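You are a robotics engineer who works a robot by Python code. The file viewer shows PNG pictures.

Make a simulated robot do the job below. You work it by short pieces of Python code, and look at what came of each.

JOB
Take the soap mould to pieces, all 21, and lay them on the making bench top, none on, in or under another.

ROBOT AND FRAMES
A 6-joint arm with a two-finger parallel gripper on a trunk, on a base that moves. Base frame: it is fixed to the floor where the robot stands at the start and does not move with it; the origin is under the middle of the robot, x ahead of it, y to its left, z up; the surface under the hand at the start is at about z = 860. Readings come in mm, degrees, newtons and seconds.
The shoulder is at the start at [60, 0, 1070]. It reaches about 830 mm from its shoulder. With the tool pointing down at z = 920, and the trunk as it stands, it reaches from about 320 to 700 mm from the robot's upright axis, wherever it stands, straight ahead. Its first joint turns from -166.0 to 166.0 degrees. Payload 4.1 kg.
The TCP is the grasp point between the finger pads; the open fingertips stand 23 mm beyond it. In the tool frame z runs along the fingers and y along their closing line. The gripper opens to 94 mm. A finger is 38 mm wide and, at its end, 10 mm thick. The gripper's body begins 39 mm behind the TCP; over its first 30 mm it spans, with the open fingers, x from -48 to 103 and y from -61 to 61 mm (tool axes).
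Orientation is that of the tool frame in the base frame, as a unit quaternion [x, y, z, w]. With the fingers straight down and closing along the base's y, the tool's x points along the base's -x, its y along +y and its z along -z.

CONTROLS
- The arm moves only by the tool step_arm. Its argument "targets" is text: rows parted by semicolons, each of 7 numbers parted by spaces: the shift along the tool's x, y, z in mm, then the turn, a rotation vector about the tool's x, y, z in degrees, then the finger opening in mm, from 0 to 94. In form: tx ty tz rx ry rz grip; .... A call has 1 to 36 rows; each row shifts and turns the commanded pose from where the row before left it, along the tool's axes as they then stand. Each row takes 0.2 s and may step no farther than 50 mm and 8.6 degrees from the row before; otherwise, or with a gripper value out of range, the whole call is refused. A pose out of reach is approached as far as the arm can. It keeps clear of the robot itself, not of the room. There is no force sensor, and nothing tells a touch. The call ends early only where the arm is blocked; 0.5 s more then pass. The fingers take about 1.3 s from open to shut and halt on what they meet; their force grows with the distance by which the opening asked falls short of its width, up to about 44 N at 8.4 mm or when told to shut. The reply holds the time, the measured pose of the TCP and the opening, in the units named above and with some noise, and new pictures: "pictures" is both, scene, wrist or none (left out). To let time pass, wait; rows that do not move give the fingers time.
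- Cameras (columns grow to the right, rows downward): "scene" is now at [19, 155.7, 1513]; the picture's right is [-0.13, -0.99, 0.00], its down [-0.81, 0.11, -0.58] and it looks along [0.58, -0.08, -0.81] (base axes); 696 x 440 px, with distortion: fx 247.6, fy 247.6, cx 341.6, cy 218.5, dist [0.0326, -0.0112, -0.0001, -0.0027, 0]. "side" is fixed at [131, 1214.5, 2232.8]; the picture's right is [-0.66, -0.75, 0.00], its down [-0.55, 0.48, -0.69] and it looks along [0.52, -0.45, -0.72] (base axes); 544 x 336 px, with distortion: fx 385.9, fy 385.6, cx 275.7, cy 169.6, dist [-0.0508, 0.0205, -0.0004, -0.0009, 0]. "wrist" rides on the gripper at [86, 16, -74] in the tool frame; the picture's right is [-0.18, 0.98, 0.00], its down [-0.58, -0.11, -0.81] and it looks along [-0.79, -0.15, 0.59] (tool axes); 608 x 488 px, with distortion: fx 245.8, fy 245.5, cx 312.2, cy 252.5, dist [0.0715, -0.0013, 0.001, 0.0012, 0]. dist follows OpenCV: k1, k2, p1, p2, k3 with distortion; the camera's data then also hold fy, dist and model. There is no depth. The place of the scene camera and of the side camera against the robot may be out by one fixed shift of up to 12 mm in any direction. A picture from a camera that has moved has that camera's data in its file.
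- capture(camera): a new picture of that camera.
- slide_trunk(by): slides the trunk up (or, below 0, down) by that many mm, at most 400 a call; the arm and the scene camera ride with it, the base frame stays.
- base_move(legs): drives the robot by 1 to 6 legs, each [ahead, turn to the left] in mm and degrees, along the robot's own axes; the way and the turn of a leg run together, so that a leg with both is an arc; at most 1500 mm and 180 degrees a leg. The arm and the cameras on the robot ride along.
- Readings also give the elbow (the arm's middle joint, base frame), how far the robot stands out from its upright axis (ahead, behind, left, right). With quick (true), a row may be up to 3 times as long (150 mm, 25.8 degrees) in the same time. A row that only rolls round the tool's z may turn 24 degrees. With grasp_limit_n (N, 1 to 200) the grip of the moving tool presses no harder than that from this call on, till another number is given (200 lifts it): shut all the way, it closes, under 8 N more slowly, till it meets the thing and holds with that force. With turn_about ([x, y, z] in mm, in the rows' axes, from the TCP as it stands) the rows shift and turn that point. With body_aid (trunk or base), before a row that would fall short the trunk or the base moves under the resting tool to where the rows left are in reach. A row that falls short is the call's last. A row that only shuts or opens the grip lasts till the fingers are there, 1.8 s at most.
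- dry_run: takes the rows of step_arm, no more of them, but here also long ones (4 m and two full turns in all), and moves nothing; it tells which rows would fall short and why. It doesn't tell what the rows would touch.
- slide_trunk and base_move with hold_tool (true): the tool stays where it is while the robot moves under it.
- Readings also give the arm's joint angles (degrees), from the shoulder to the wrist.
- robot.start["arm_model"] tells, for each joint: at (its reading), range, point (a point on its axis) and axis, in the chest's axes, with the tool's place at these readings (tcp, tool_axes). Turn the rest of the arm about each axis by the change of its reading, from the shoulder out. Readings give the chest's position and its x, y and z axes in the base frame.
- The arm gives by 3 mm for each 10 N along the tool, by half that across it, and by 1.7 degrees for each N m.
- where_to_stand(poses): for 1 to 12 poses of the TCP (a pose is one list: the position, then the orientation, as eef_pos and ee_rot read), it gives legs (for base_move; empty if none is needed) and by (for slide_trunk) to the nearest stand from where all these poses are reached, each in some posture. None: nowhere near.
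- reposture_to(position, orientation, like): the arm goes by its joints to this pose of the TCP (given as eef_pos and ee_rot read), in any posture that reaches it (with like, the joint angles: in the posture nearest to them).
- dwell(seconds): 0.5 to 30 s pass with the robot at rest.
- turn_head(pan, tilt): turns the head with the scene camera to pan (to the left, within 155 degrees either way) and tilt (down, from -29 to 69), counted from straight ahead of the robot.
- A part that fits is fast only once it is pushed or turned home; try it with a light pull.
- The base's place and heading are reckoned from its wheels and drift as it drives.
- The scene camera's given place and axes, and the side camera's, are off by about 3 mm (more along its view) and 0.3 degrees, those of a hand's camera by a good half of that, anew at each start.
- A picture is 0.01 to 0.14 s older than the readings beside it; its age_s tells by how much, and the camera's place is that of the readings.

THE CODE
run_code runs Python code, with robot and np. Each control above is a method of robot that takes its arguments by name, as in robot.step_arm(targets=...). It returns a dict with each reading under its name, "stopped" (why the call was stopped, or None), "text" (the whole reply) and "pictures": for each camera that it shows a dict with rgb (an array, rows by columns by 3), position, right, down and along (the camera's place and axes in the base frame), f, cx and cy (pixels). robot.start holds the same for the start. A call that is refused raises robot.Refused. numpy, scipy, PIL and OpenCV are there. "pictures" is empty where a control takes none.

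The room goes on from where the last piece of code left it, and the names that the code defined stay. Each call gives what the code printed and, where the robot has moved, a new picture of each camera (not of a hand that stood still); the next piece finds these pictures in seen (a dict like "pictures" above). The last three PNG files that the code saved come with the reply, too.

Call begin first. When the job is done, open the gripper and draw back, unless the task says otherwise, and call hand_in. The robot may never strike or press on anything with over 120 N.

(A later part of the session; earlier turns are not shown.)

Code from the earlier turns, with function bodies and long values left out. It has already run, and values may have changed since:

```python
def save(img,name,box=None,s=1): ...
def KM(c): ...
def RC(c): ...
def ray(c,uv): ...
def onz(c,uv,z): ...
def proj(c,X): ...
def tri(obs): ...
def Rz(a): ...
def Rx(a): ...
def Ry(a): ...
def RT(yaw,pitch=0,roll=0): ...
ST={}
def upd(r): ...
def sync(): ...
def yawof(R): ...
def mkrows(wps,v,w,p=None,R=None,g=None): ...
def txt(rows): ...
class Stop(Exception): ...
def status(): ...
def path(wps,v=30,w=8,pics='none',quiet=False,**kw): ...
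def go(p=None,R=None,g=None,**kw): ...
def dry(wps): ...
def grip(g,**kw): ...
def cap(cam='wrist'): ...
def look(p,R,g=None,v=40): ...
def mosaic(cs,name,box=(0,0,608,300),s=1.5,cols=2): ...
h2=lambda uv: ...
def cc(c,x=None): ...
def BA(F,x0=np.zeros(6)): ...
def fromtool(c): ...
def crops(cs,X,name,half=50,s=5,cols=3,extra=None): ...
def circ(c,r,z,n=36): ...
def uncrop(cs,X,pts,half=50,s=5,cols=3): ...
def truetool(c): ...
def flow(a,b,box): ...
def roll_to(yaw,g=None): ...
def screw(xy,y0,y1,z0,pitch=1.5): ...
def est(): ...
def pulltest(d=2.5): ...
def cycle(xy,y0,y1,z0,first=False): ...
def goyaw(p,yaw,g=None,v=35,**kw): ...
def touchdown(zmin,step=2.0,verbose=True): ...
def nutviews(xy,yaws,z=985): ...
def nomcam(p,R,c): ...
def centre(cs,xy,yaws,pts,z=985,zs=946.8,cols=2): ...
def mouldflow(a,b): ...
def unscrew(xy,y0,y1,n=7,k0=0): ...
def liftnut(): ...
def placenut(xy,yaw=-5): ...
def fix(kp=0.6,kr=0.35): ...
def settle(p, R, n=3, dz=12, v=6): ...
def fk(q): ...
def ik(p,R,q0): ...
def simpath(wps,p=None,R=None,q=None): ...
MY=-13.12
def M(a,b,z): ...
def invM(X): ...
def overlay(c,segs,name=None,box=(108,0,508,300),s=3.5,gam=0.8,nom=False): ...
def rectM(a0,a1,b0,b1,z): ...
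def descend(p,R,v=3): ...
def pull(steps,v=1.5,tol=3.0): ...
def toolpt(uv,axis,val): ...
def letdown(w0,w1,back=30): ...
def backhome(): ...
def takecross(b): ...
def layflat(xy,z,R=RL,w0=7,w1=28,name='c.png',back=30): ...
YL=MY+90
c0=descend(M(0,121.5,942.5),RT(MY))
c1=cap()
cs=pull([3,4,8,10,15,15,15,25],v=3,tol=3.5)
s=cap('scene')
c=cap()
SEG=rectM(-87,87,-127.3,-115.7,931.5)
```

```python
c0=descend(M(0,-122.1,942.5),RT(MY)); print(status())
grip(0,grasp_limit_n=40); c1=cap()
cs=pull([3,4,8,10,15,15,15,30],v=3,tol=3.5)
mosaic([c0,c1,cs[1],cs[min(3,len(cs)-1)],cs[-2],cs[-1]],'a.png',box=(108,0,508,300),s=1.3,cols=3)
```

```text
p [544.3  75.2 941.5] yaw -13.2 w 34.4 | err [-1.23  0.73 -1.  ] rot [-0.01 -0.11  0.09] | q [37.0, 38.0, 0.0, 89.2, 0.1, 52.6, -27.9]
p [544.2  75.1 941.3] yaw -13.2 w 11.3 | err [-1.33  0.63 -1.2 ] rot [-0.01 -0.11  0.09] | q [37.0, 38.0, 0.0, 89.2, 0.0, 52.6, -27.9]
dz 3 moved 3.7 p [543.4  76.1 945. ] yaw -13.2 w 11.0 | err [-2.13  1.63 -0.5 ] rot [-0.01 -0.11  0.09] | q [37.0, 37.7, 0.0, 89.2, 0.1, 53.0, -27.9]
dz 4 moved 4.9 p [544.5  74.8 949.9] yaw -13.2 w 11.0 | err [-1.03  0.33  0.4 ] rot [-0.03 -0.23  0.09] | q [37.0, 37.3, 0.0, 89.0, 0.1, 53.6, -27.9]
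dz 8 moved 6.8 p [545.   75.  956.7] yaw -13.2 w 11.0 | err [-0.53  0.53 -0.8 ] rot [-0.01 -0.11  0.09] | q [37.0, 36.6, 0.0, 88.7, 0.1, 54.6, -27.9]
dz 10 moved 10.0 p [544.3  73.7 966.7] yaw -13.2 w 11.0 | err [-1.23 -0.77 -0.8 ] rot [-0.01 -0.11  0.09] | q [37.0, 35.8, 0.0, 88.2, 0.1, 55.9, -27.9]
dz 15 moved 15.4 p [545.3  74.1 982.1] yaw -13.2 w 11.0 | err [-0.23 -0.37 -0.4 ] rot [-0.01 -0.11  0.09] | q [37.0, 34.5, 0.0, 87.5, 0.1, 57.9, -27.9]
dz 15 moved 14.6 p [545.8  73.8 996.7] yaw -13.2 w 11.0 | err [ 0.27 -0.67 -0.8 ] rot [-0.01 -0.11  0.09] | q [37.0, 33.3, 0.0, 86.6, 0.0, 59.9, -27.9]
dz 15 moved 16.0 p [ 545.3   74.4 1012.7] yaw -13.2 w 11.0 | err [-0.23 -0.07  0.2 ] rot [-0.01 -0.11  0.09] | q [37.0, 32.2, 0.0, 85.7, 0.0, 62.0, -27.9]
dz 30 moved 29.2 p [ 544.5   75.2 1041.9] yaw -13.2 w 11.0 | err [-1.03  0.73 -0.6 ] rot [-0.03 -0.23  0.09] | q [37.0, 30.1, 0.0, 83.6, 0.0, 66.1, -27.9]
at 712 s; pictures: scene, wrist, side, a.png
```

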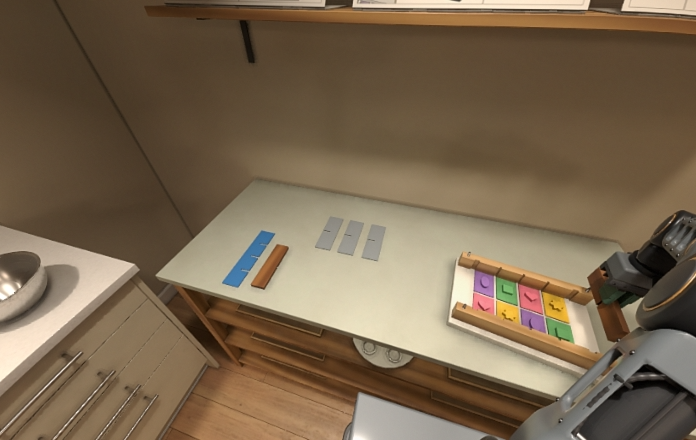

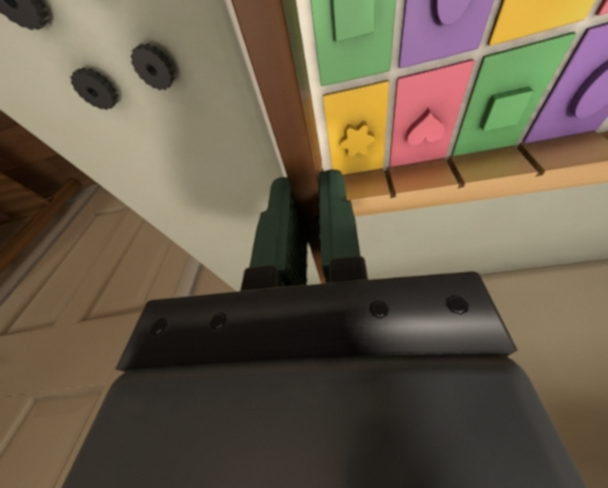

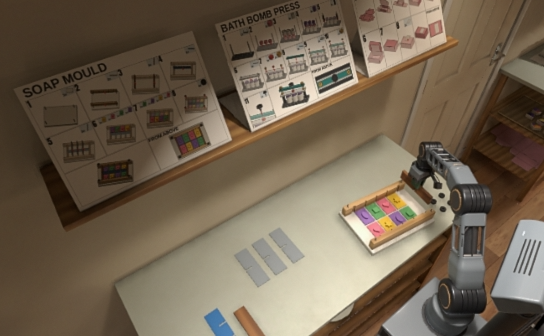

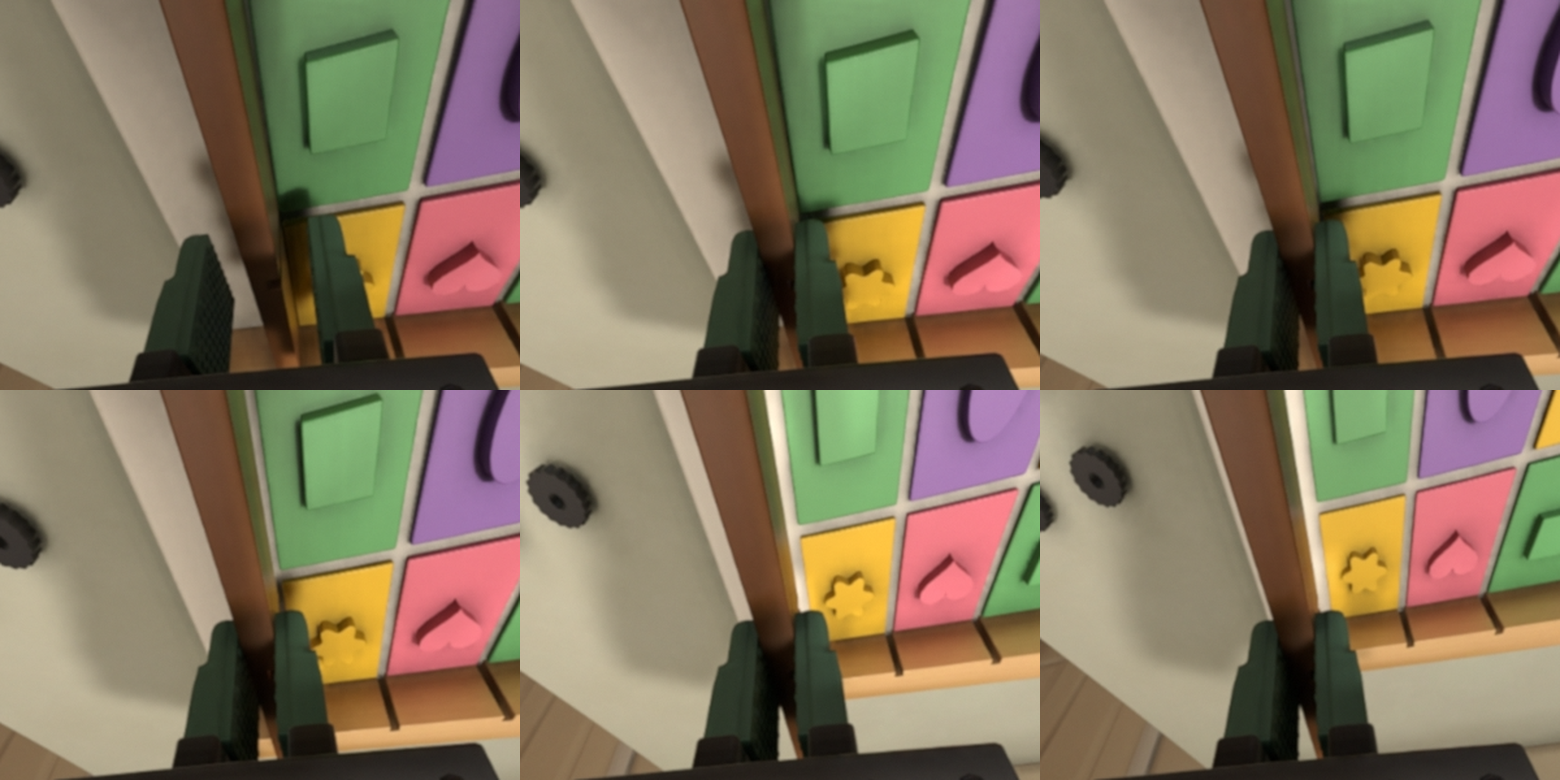

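```python
layflat([580,828],896.2,w0=15,w1=28.5)
backhome()
goyaw(M(-94,0,1020),YL,46,quiet=True); fix()
settle(M(-94,0,962),RT(YL),dz=24); c=cap(); print(status())
SEG=rectM(-106,-82,-162,162,931.5)+rectM(82,106,-162,162,931.5)
overlay(c,SEG,'b.png',s=3)
```

```text
p [579.6 828.1 895.8] yaw -4.8 w 11.0 | err [-0.4  0.1 -0.4] rot [ 0.12  0.09 -0.04] | q [-37.5, 49.7, 0.0, 94.3, 98.6, 41.7, -46.2]
p [580.  828.1 894.7] yaw -4.8 w 28.2 | err [-0.   0.1 -1.5] rot [ 0.12  0.09 -0.04] | q [-37.5, 49.8, 0.0, 94.3, 98.6, 41.6, -46.3]
p [576.  786.8 945. ] yaw -5.0 w 28.2 | err [-0.57 -1.35 -1.2 ] rot [ 0.06 -0.07  0.01] | q [-33.6, 40.0, 0.0, 101.9, 93.0, 43.8, -42.8]
p [482.1 214.2 961.9] yaw 76.8 w 46.3 | err [ 0.4  -0.52 -0.1 ] rot [ 0.39 -0.13  0.12] | q [27.3, 15.9, 0.0, 121.1, 0.3, 42.8, -108.4]
at 740 s; pictures: scene, wrist, side, c.png, b.png
```

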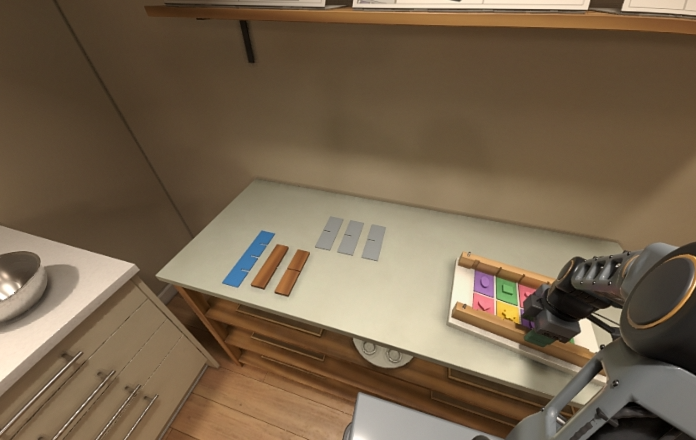

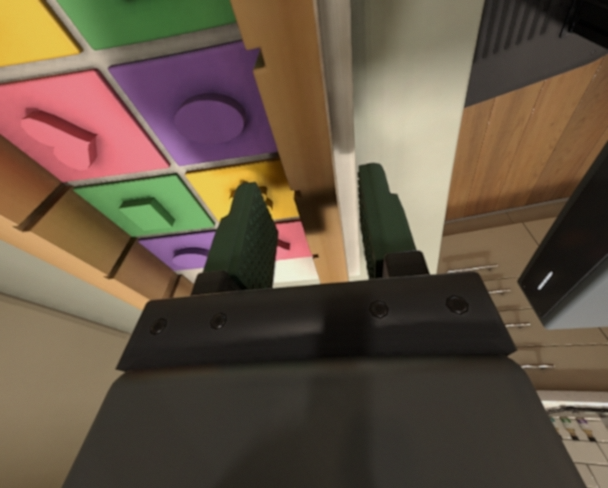

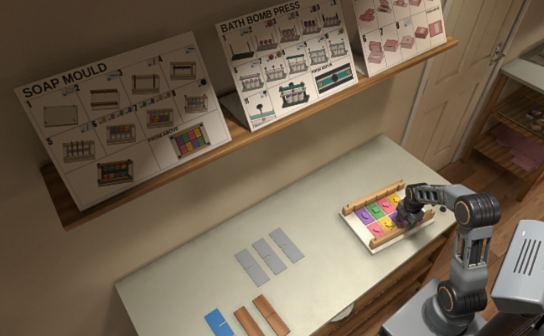

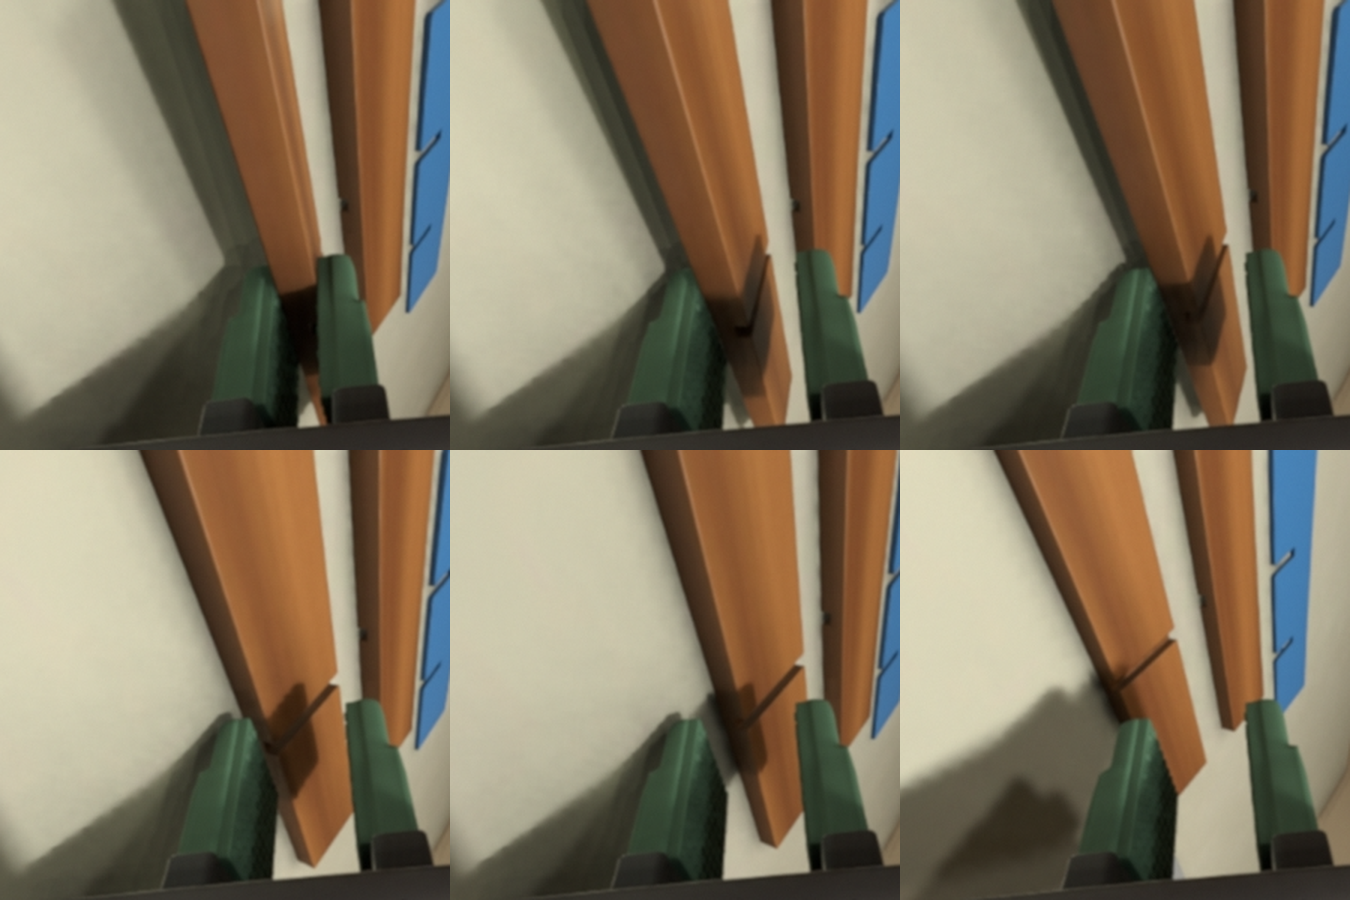

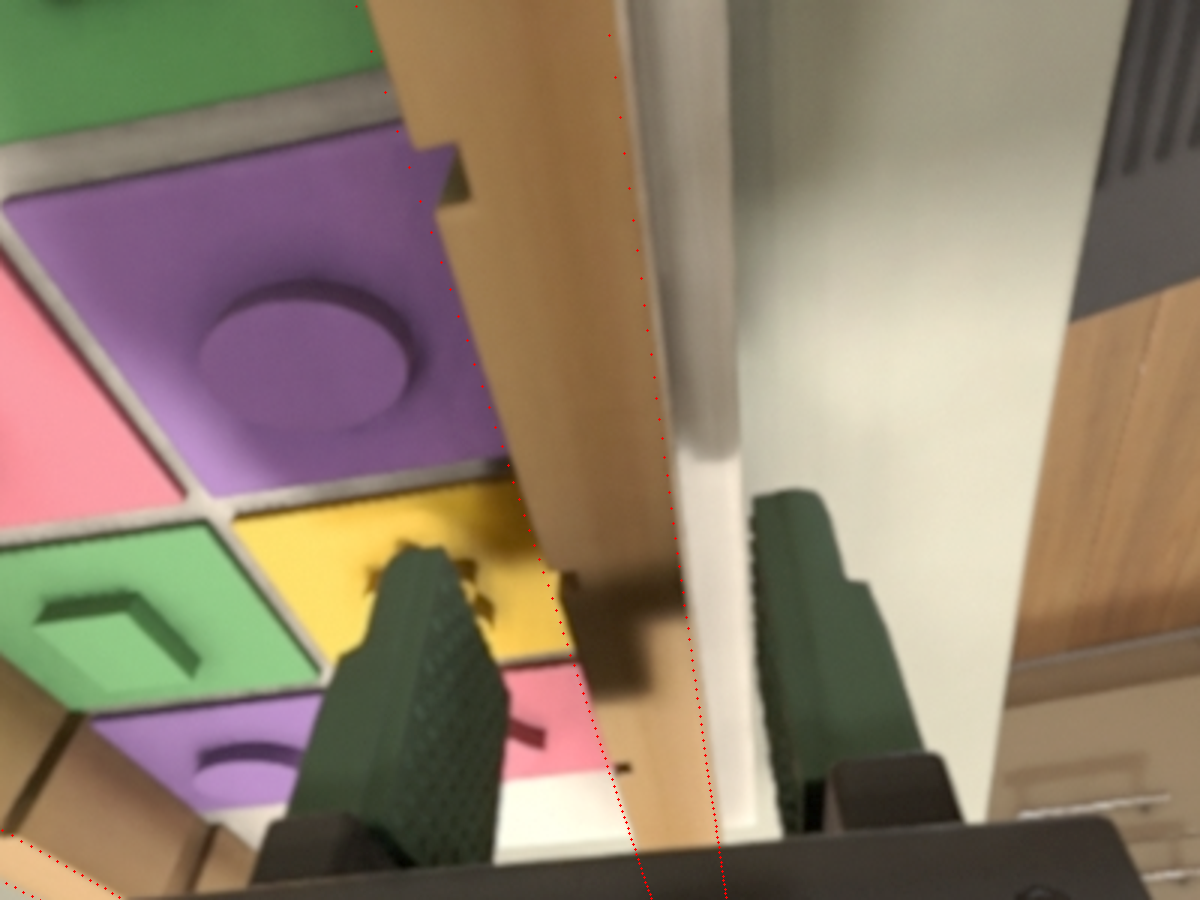

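```python
go(M(-94.6,0,945),v=4,quiet=True); fix()
c0=descend(M(-94.6,0,929),RT(YL)); print(status())
grip(0,grasp_limit_n=40); c1=cap()
cs=pull([3,4,6,8,10,10,10,10,10,25],v=2.5,tol=3.2)
mosaic([c0,c1,cs[1],cs[min(4,len(cs)-1)],cs[-2],cs[-1]],'a.png',box=(108,0,508,300),s=1.3,cols=3)
s=cap('scene'); save(s,'b.png',(430,230,640,400),6)
```

```text
p [481.1 215.3 930. ] yaw 76.7 w 46.3 | err [-0.01  0.45  1.  ] rot [-0.14  0.18  0.2 ] | q [27.1, 20.2, 0.0, 122.0, -0.2, 37.9, -107.9]
p [481.  215.4 930. ] yaw 76.7 w 24.2 | err [-0.11  0.55  1.  ] rot [-0.14  0.18  0.2 ] | q [27.1, 20.2, 0.0, 122.0, -0.2, 37.9, -107.9]
dz 3 moved 1.6 p [481.4 215.2 931.6] yaw 76.9 w 24.2 | err [ 0.29  0.35 -0.4 ] rot [-0.16  0.02 -0.05] | q [27.1, 19.9, 0.0, 121.9, -0.1, 38.3, -107.9]
dz 4 moved 4.1 p [482.5 215.7 935.7] yaw 76.9 w 24.2 | err [ 1.39  0.85 -0.3 ] rot [-0.07  0.09 -0.05] | q [27.1, 19.3, 0.0, 121.8, -0.2, 38.9, -107.9]
dz 6 moved 6.9 p [482.2 215.5 942.6] yaw 76.9 w 24.2 | err [1.09 0.65 0.6 ] rot [-0.23  0.11 -0.05] | q [27.1, 18.4, 0.0, 121.6, -0.2, 40.1, -107.9]
dz 8 moved 7.3 p [482.3 214.2 949.9] yaw 76.9 w 24.2 | err [ 1.19 -0.65 -0.1 ] rot [-0.07  0.09 -0.05] | q [27.1, 17.5, 0.0, 121.4, -0.2, 41.2, -107.9]
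dz 10 moved 10.2 p [482.4 215.6 960.1] yaw 76.9 w 24.2 | err [1.29 0.75 0.1 ] rot [-0.07  0.09 -0.05] | q [27.0, 16.2, 0.0, 121.1, -0.2, 42.8, -107.8]
dz 10 moved 9.7 p [481.9 215.8 969.8] yaw 76.9 w 24.2 | err [ 0.79  0.95 -0.2 ] rot [-0.07  0.09 -0.05] | q [27.2, 14.7, 0.0, 120.8, -0.1, 44.4, -108.0]
dz 10 moved 10.3 p [481.6 215.3 980.1] yaw 76.9 w 24.2 | err [0.49 0.45 0.1 ] rot [-0.07  0.09 -0.05] | q [27.1, 13.7, 0.0, 120.3, -0.2, 46.2, -107.9]
dz 10 moved 10.1 p [480.7 215.1 990.2] yaw 76.8 w 24.2 | err [-0.41  0.25  0.2 ] rot [-0.07  0.09  0.12] | q [27.1, 12.5, 0.0, 119.7, -0.1, 47.9, -107.9]
dz 10 moved 10.2 p [ 482.   215.7 1000.4] yaw 76.8 w 24.2 | err [0.89 0.85 0.4 ] rot [-0.07  0.09  0.12] | q [27.1, 11.5, 0.0, 119.0, -0.1, 49.6, -107.9]
dz 25 moved 25.3 p [ 482.1  215.4 1025.7] yaw 76.8 w 24.2 | err [0.99 0.55 0.7 ] rot [-0.07  0.09  0.12] | q [27.0, 9.0, 0.0, 117.3, -0.1, 53.7, -107.9]
at 756 s; pictures: scene, wrist, side, a.png, b.png
```

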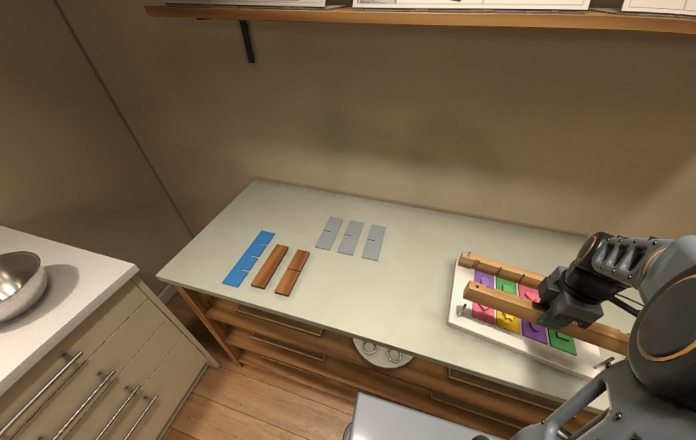

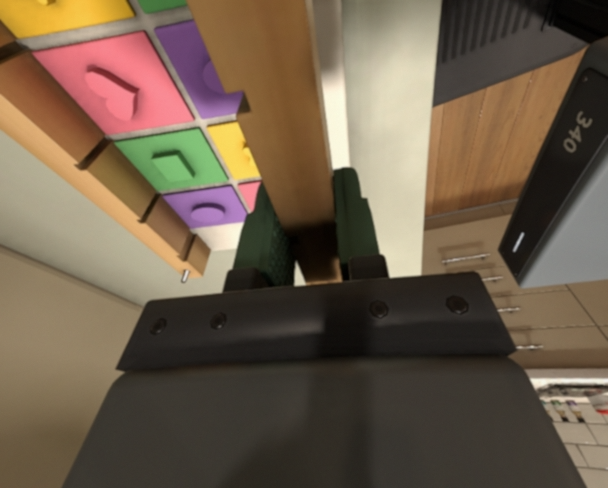

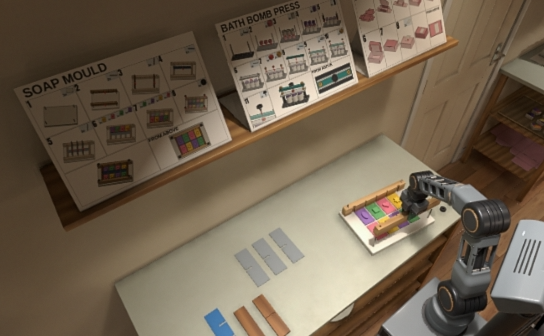

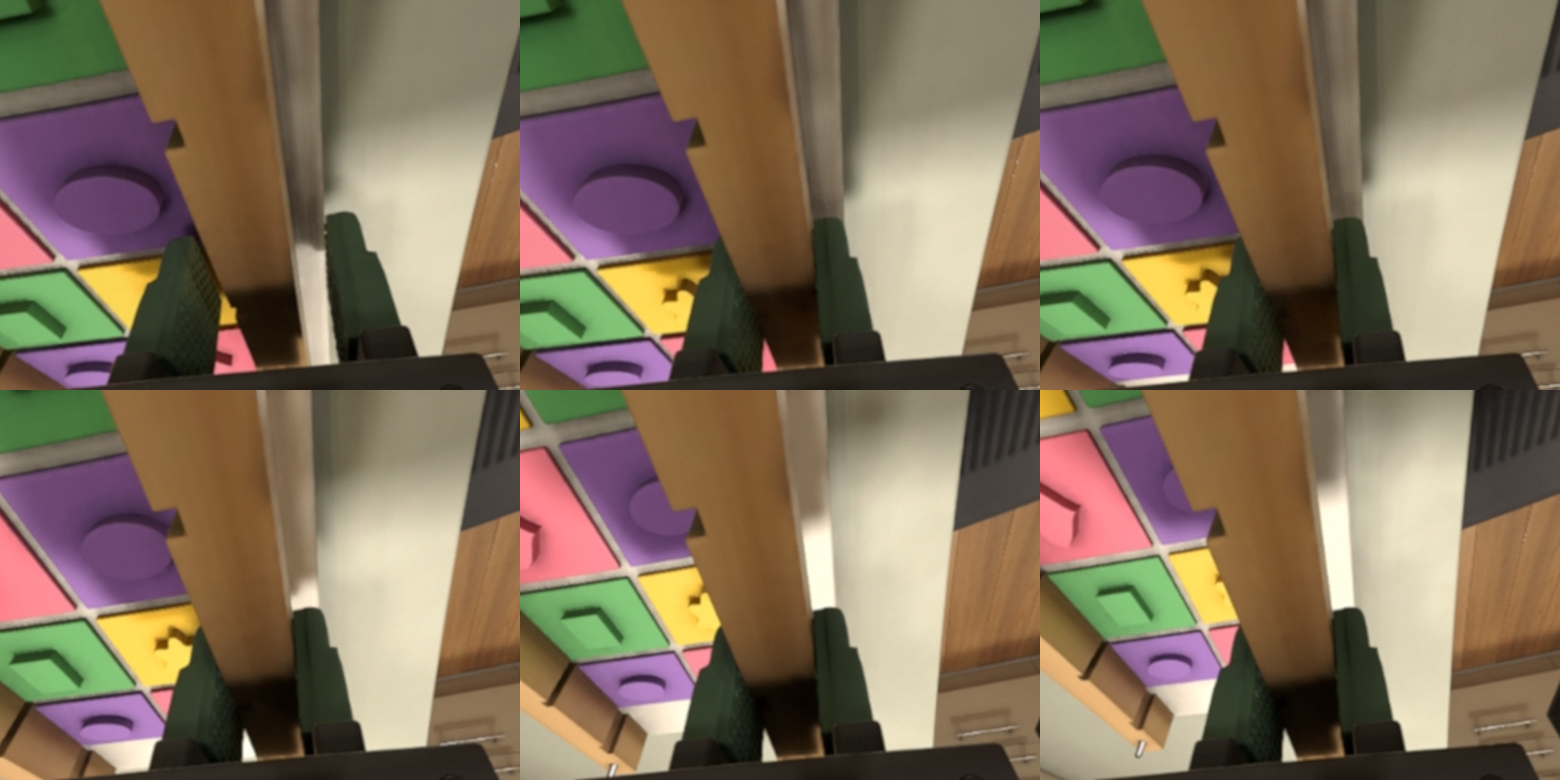

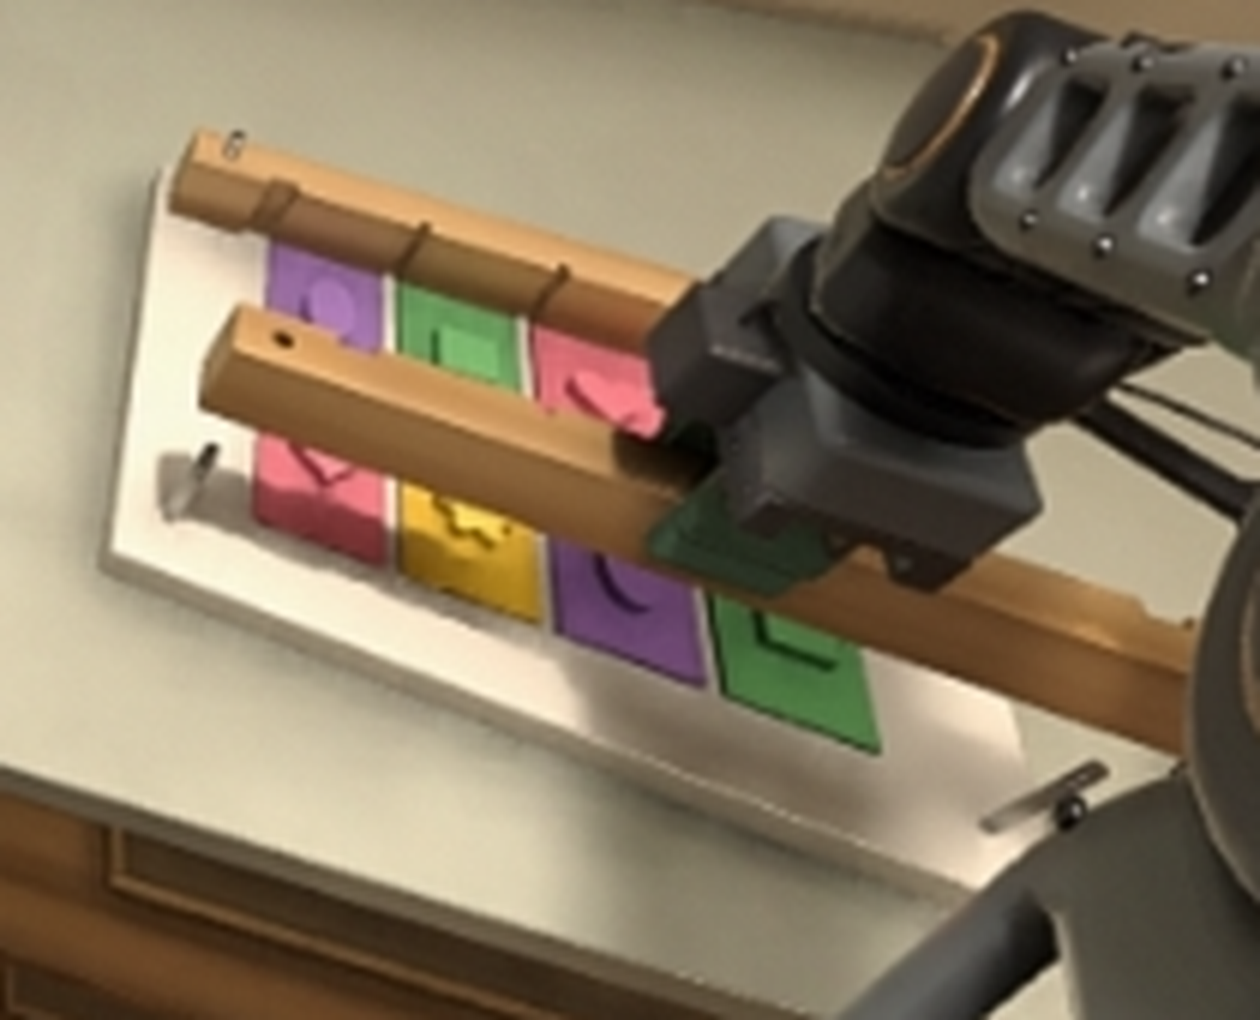

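```python
goyaw([500,400,1030],81,v=20,quiet=True); fix()
goyaw([478,615,1010],85,v=20,quiet=True); fix()
settle([478,615,915],RT(85),dz=30); c=cap(); print(status())
edge=[(np.array([370+0.089*y0,y0,860.]),np.array([370+0.089*y1,y1,860.])) for y0,y1 in[(400,1200)]]
overlay(c,edge,'a.png',box=(0,0,608,330),s=2.2)
s=cap('scene'); save(s,'b.png',(220,200,500,390),5)
```

```text
p [478.3 614.2 914.3] yaw 84.6 w 24.2 | err [ 0.3 -0.8 -0.7] rot [-0.   -0.    0.35] | q [-36.6, 22.4, 0.0, 122.0, 0.0, 35.6, -52.2]
at 764 s; pictures: scene, wrist, side, a.png, b.png
```

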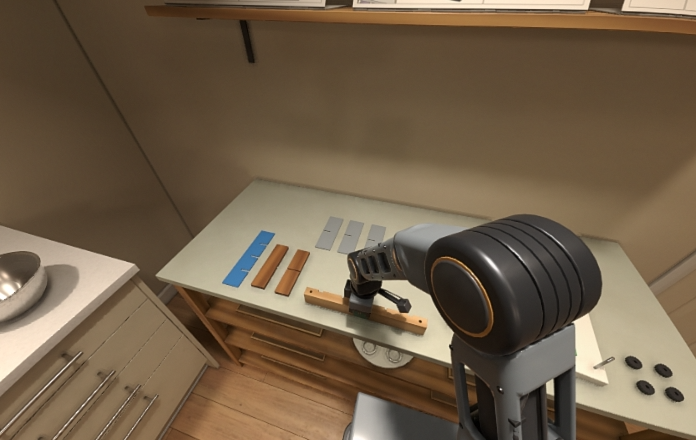

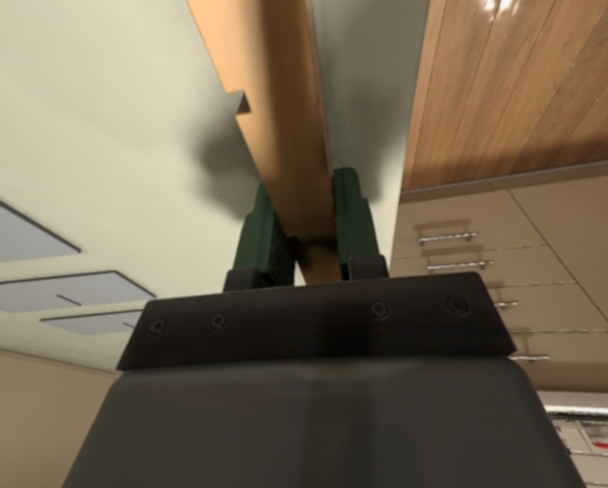

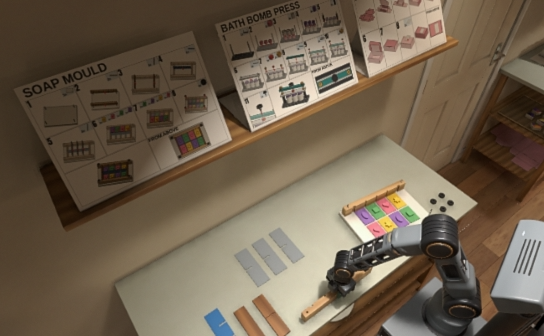

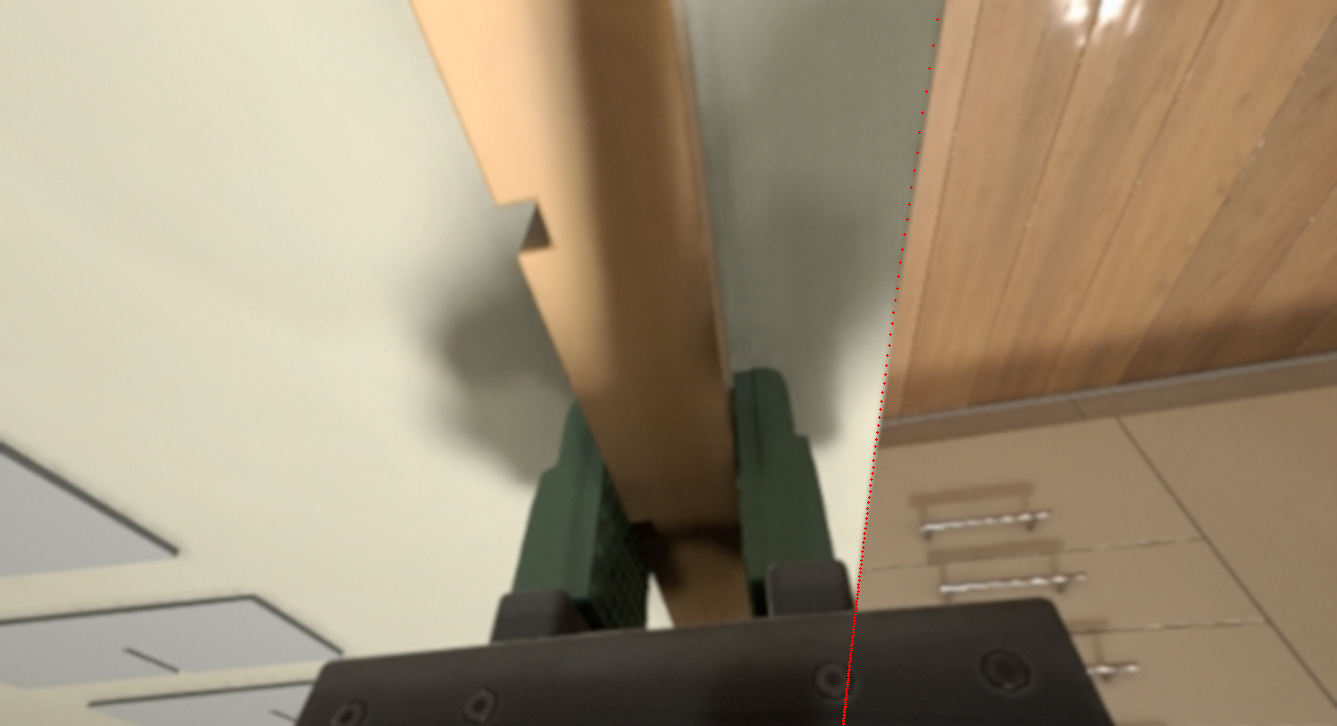

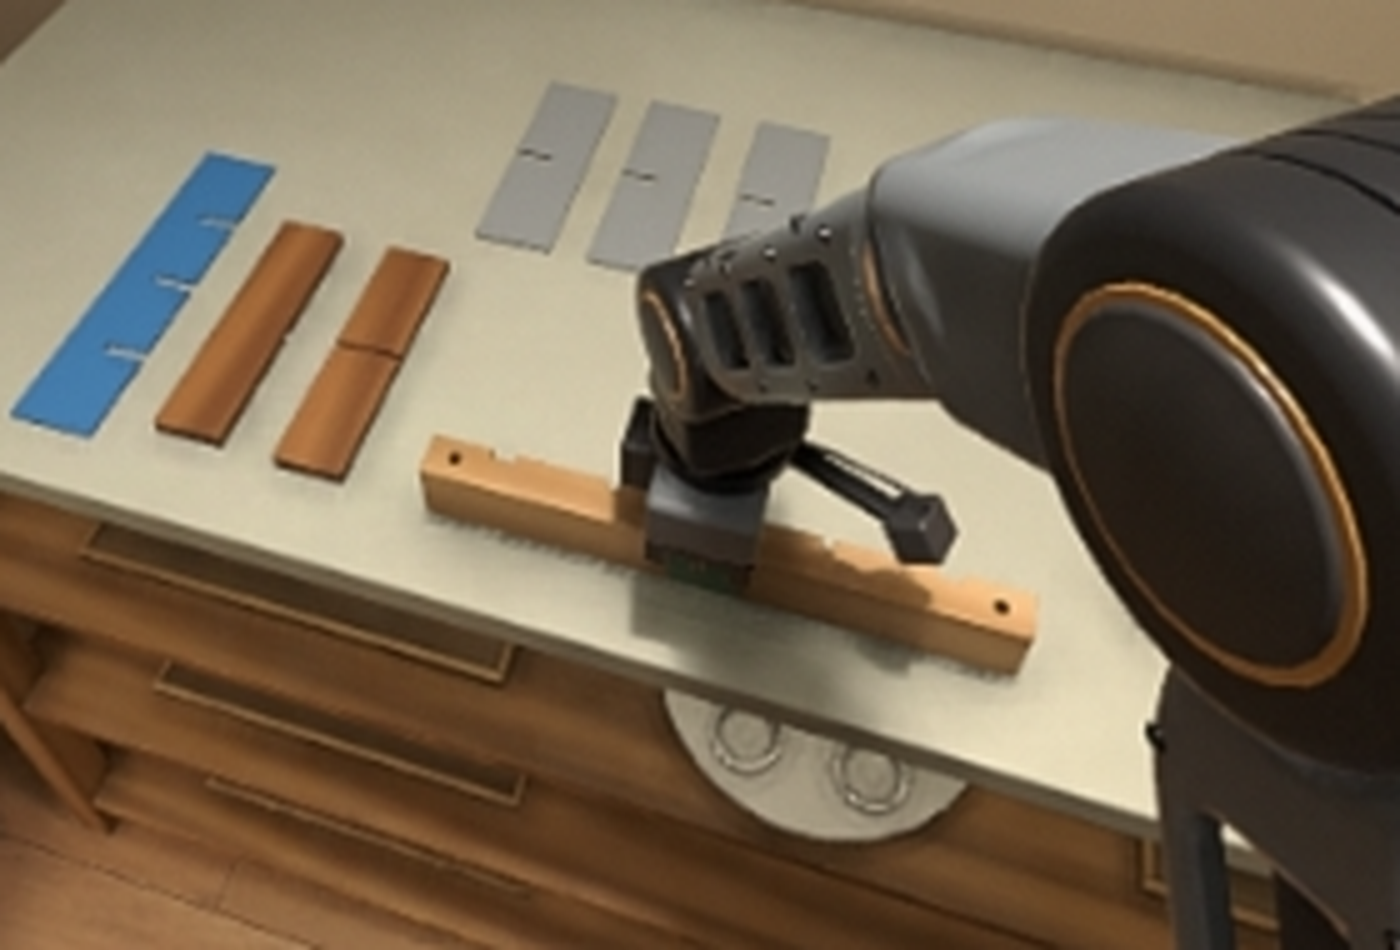

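```python
def lower(zs,box=(380,20,600,260)):
    a=cap(); out=[]
    for z in zs:
        go([ST['cp'][0],ST['cp'][1],z],v=1.2,quiet=True); p,R,b=est(); fl=flow(a,b,box); a=b
        print('cmd %.1f z %.1f'%(z,p[2]),None if fl is None else fl[0],end=' | ')
    print()
fix(); lower([909,907,905,903.5])
fix(); grip(42); a=cap(); go(ST['cp']+[0,0,45],v=6,quiet=True); b=cap(); fix()
goyaw([480,600,1020],85,quiet=True); fix()
goyaw(M(94,0,1020),YL,46,quiet=True); fix()
settle(M(94,0,962),RT(YL),dz=24); c=cap(); print(status())
overlay(c,SEG[4:],'b.png',s=3)
mosaic([a,b],'a.png',box=(108,0,508,300),s=1.6,cols=2)
```

```text
cmd 909.0 z 907.9 [2.18 1.05] | cmd 907.0 z 907.0 [1.11 0.26] | cmd 905.0 z 905.8 [-0.35  0.22] | cmd 903.5 z 903.9 [0.68 0.43] | 
p [478.6 614.2 903.2] yaw 85.1 w 41.8 | err [ 0.98 -0.53 -0.52] rot [ 0.03  0.16 -0.26] | q [-36.8, 24.1, 0.0, 122.0, 0.0, 33.9, -52.5]
p [664.8 172.5 961.7] yaw 77.0 w 46.1 | err [ 0.01  0.46 -0.3 ] rot [-0.14  0.18 -0.14] | q [21.2, 44.9, 0.0, 73.3, -0.2, 62.0, -102.1]
at 778 s; pictures: scene, wrist, side, b.png, a.png
```

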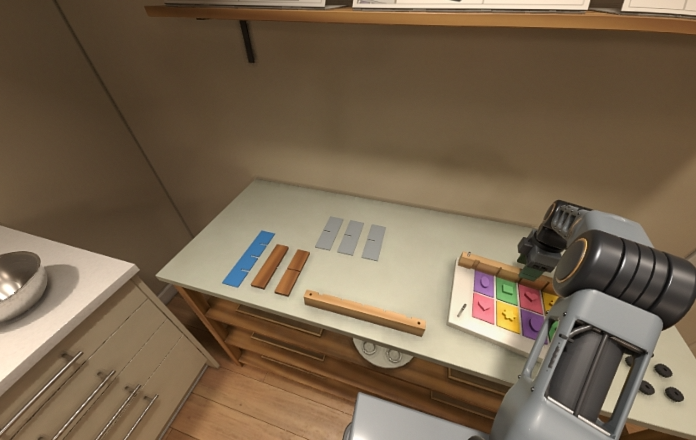

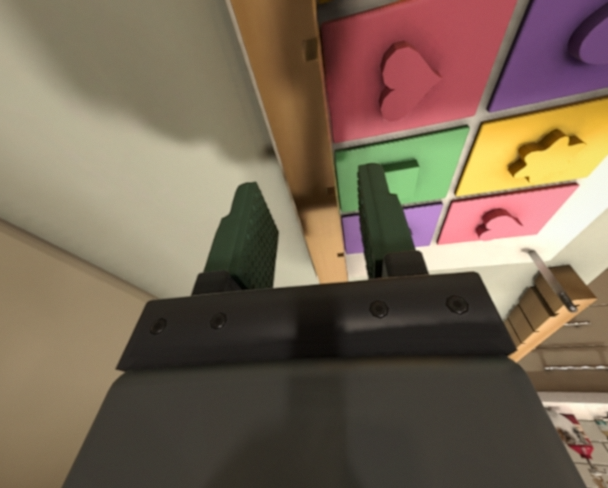

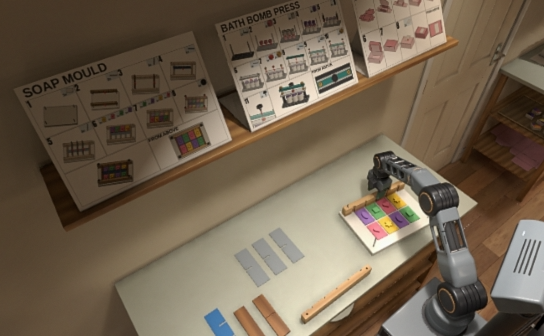

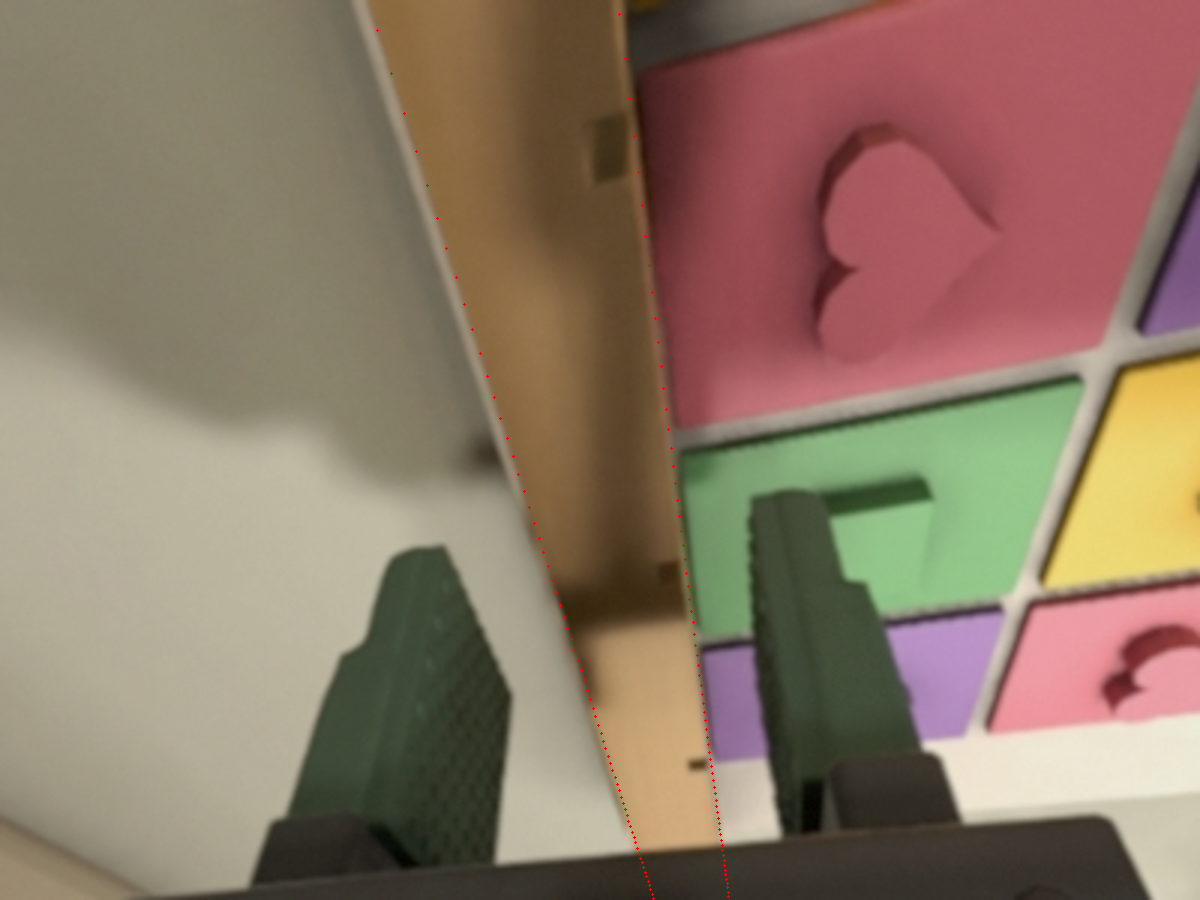

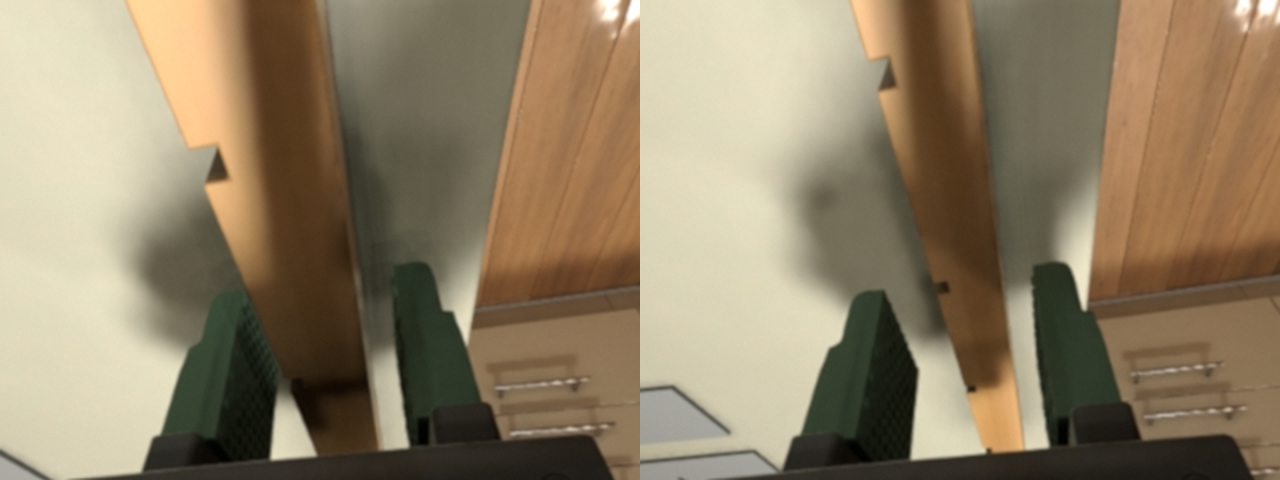

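```python
go(M(94,0,945),v=4,quiet=True); fix()
c0=descend(M(94,0,929),RT(YL)); print(status())
grip(0,grasp_limit_n=40); c1=cap()
cs=pull([3,4,6,8,10,10,10,10,10,15],v=2.5,tol=3.2)
mosaic([c0,c1,cs[1],cs[min(4,len(cs)-1)],cs[-2],cs[-1]],'a.png',box=(108,0,508,300),s=1.3,cols=3)
s=cap('scene'); save(s,'b.png',(430,200,640,380),6)
simpath([(M(168,30,1010),None),(M(168,30,903),None)])
```

```text
p [664.3 171.3 927.4] yaw 77.0 w 46.1 | err [-0.49 -0.74 -1.6 ] rot [-0.14  0.18 -0.14] | q [21.0, 47.7, 0.0, 74.4, -0.2, 58.0, -102.0]
p [664.2 171.4 927.3] yaw 77.0 w 23.7 | err [-0.59 -0.64 -1.7 ] rot [-0.14  0.18 -0.14] | q [21.0, 47.7, 0.0, 74.5, -0.2, 57.9, -102.0]
dz 3 moved 1.8 p [666.3 173.1 929.1] yaw 77.0 w 23.7 | err [ 1.51  1.06 -2.9 ] rot [-0.14  0.18 -0.14] | q [21.0, 47.4, 0.0, 74.4, -0.2, 58.3, -102.0]
dz 4 moved 4.4 p [665.  173.2 933.5] yaw 76.9 w 23.7 | err [ 0.21  1.16 -2.5 ] rot [-0.14  0.18 -0.05] | q [21.1, 47.2, 0.0, 74.2, -0.2, 58.7, -102.0]
dz 6 moved 7.1 p [665.2 172.6 940.6] yaw 76.9 w 23.7 | err [ 0.41  0.56 -1.4 ] rot [-0.14  0.18 -0.05] | q [21.1, 46.6, 0.0, 74.1, -0.2, 59.4, -101.9]
dz 8 moved 8.7 p [665.  172.6 949.3] yaw 76.9 w 23.7 | err [ 0.21  0.56 -0.7 ] rot [-0.14  0.18 -0.05] | q [21.1, 45.9, 0.0, 73.8, -0.2, 60.4, -102.0]
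dz 10 moved 9.0 p [665.7 171.4 958.3] yaw 77.0 w 23.7 | err [ 0.91 -0.64 -1.7 ] rot [-0.14  0.18 -0.14] | q [21.1, 45.1, 0.0, 73.4, -0.2, 61.6, -102.0]
dz 10 moved 11.1 p [665.7 172.5 969.4] yaw 76.9 w 23.7 | err [ 0.91  0.46 -0.6 ] rot [-0.14  0.18 -0.05] | q [21.1, 44.4, 0.0, 73.0, -0.2, 62.8, -101.9]
dz 10 moved 8.4 p [664.9 172.3 977.8] yaw 77.0 w 23.7 | err [ 0.11  0.26 -2.2 ] rot [-0.14  0.18 -0.14] | q [21.1, 43.5, 0.0, 72.7, -0.2, 63.9, -102.1]
dz 10 moved 11.5 p [666.3 171.7 989.3] yaw 77.0 w 23.7 | err [ 1.51 -0.34 -0.7 ] rot [-0.14  0.18 -0.14] | q [21.1, 42.8, 0.0, 71.9, -0.2, 65.4, -102.1]
dz 10 moved 9.5 p [664.4 172.1 998.8] yaw 77.0 w 23.7 | err [-0.39  0.06 -1.2 ] rot [-0.14  0.18 -0.14] | q [21.1, 42.1, 0.0, 71.3, -0.2, 66.6, -102.1]
dz 15 moved 15.3 p [ 666.8  171.8 1014.1] yaw 77.0 w 23.7 | err [ 2.01 -0.24 -0.9 ] rot [-0.14  0.18 -0.14] | q [21.1, 41.4, 0.0, 70.0, -0.2, 68.8, -102.1]
 min [  16.99   45.91    0.     38.42    0.     68.83 -100.58] max [ 19.62  65.38   0.    62.42   0.    82.03 -97.95] end [ 17.    65.38   0.    45.78   0.    68.83 -97.95] err 0.0 maxstep 13.9
at 794 s; pictures: scene, wrist, side, a.png, b.png
```

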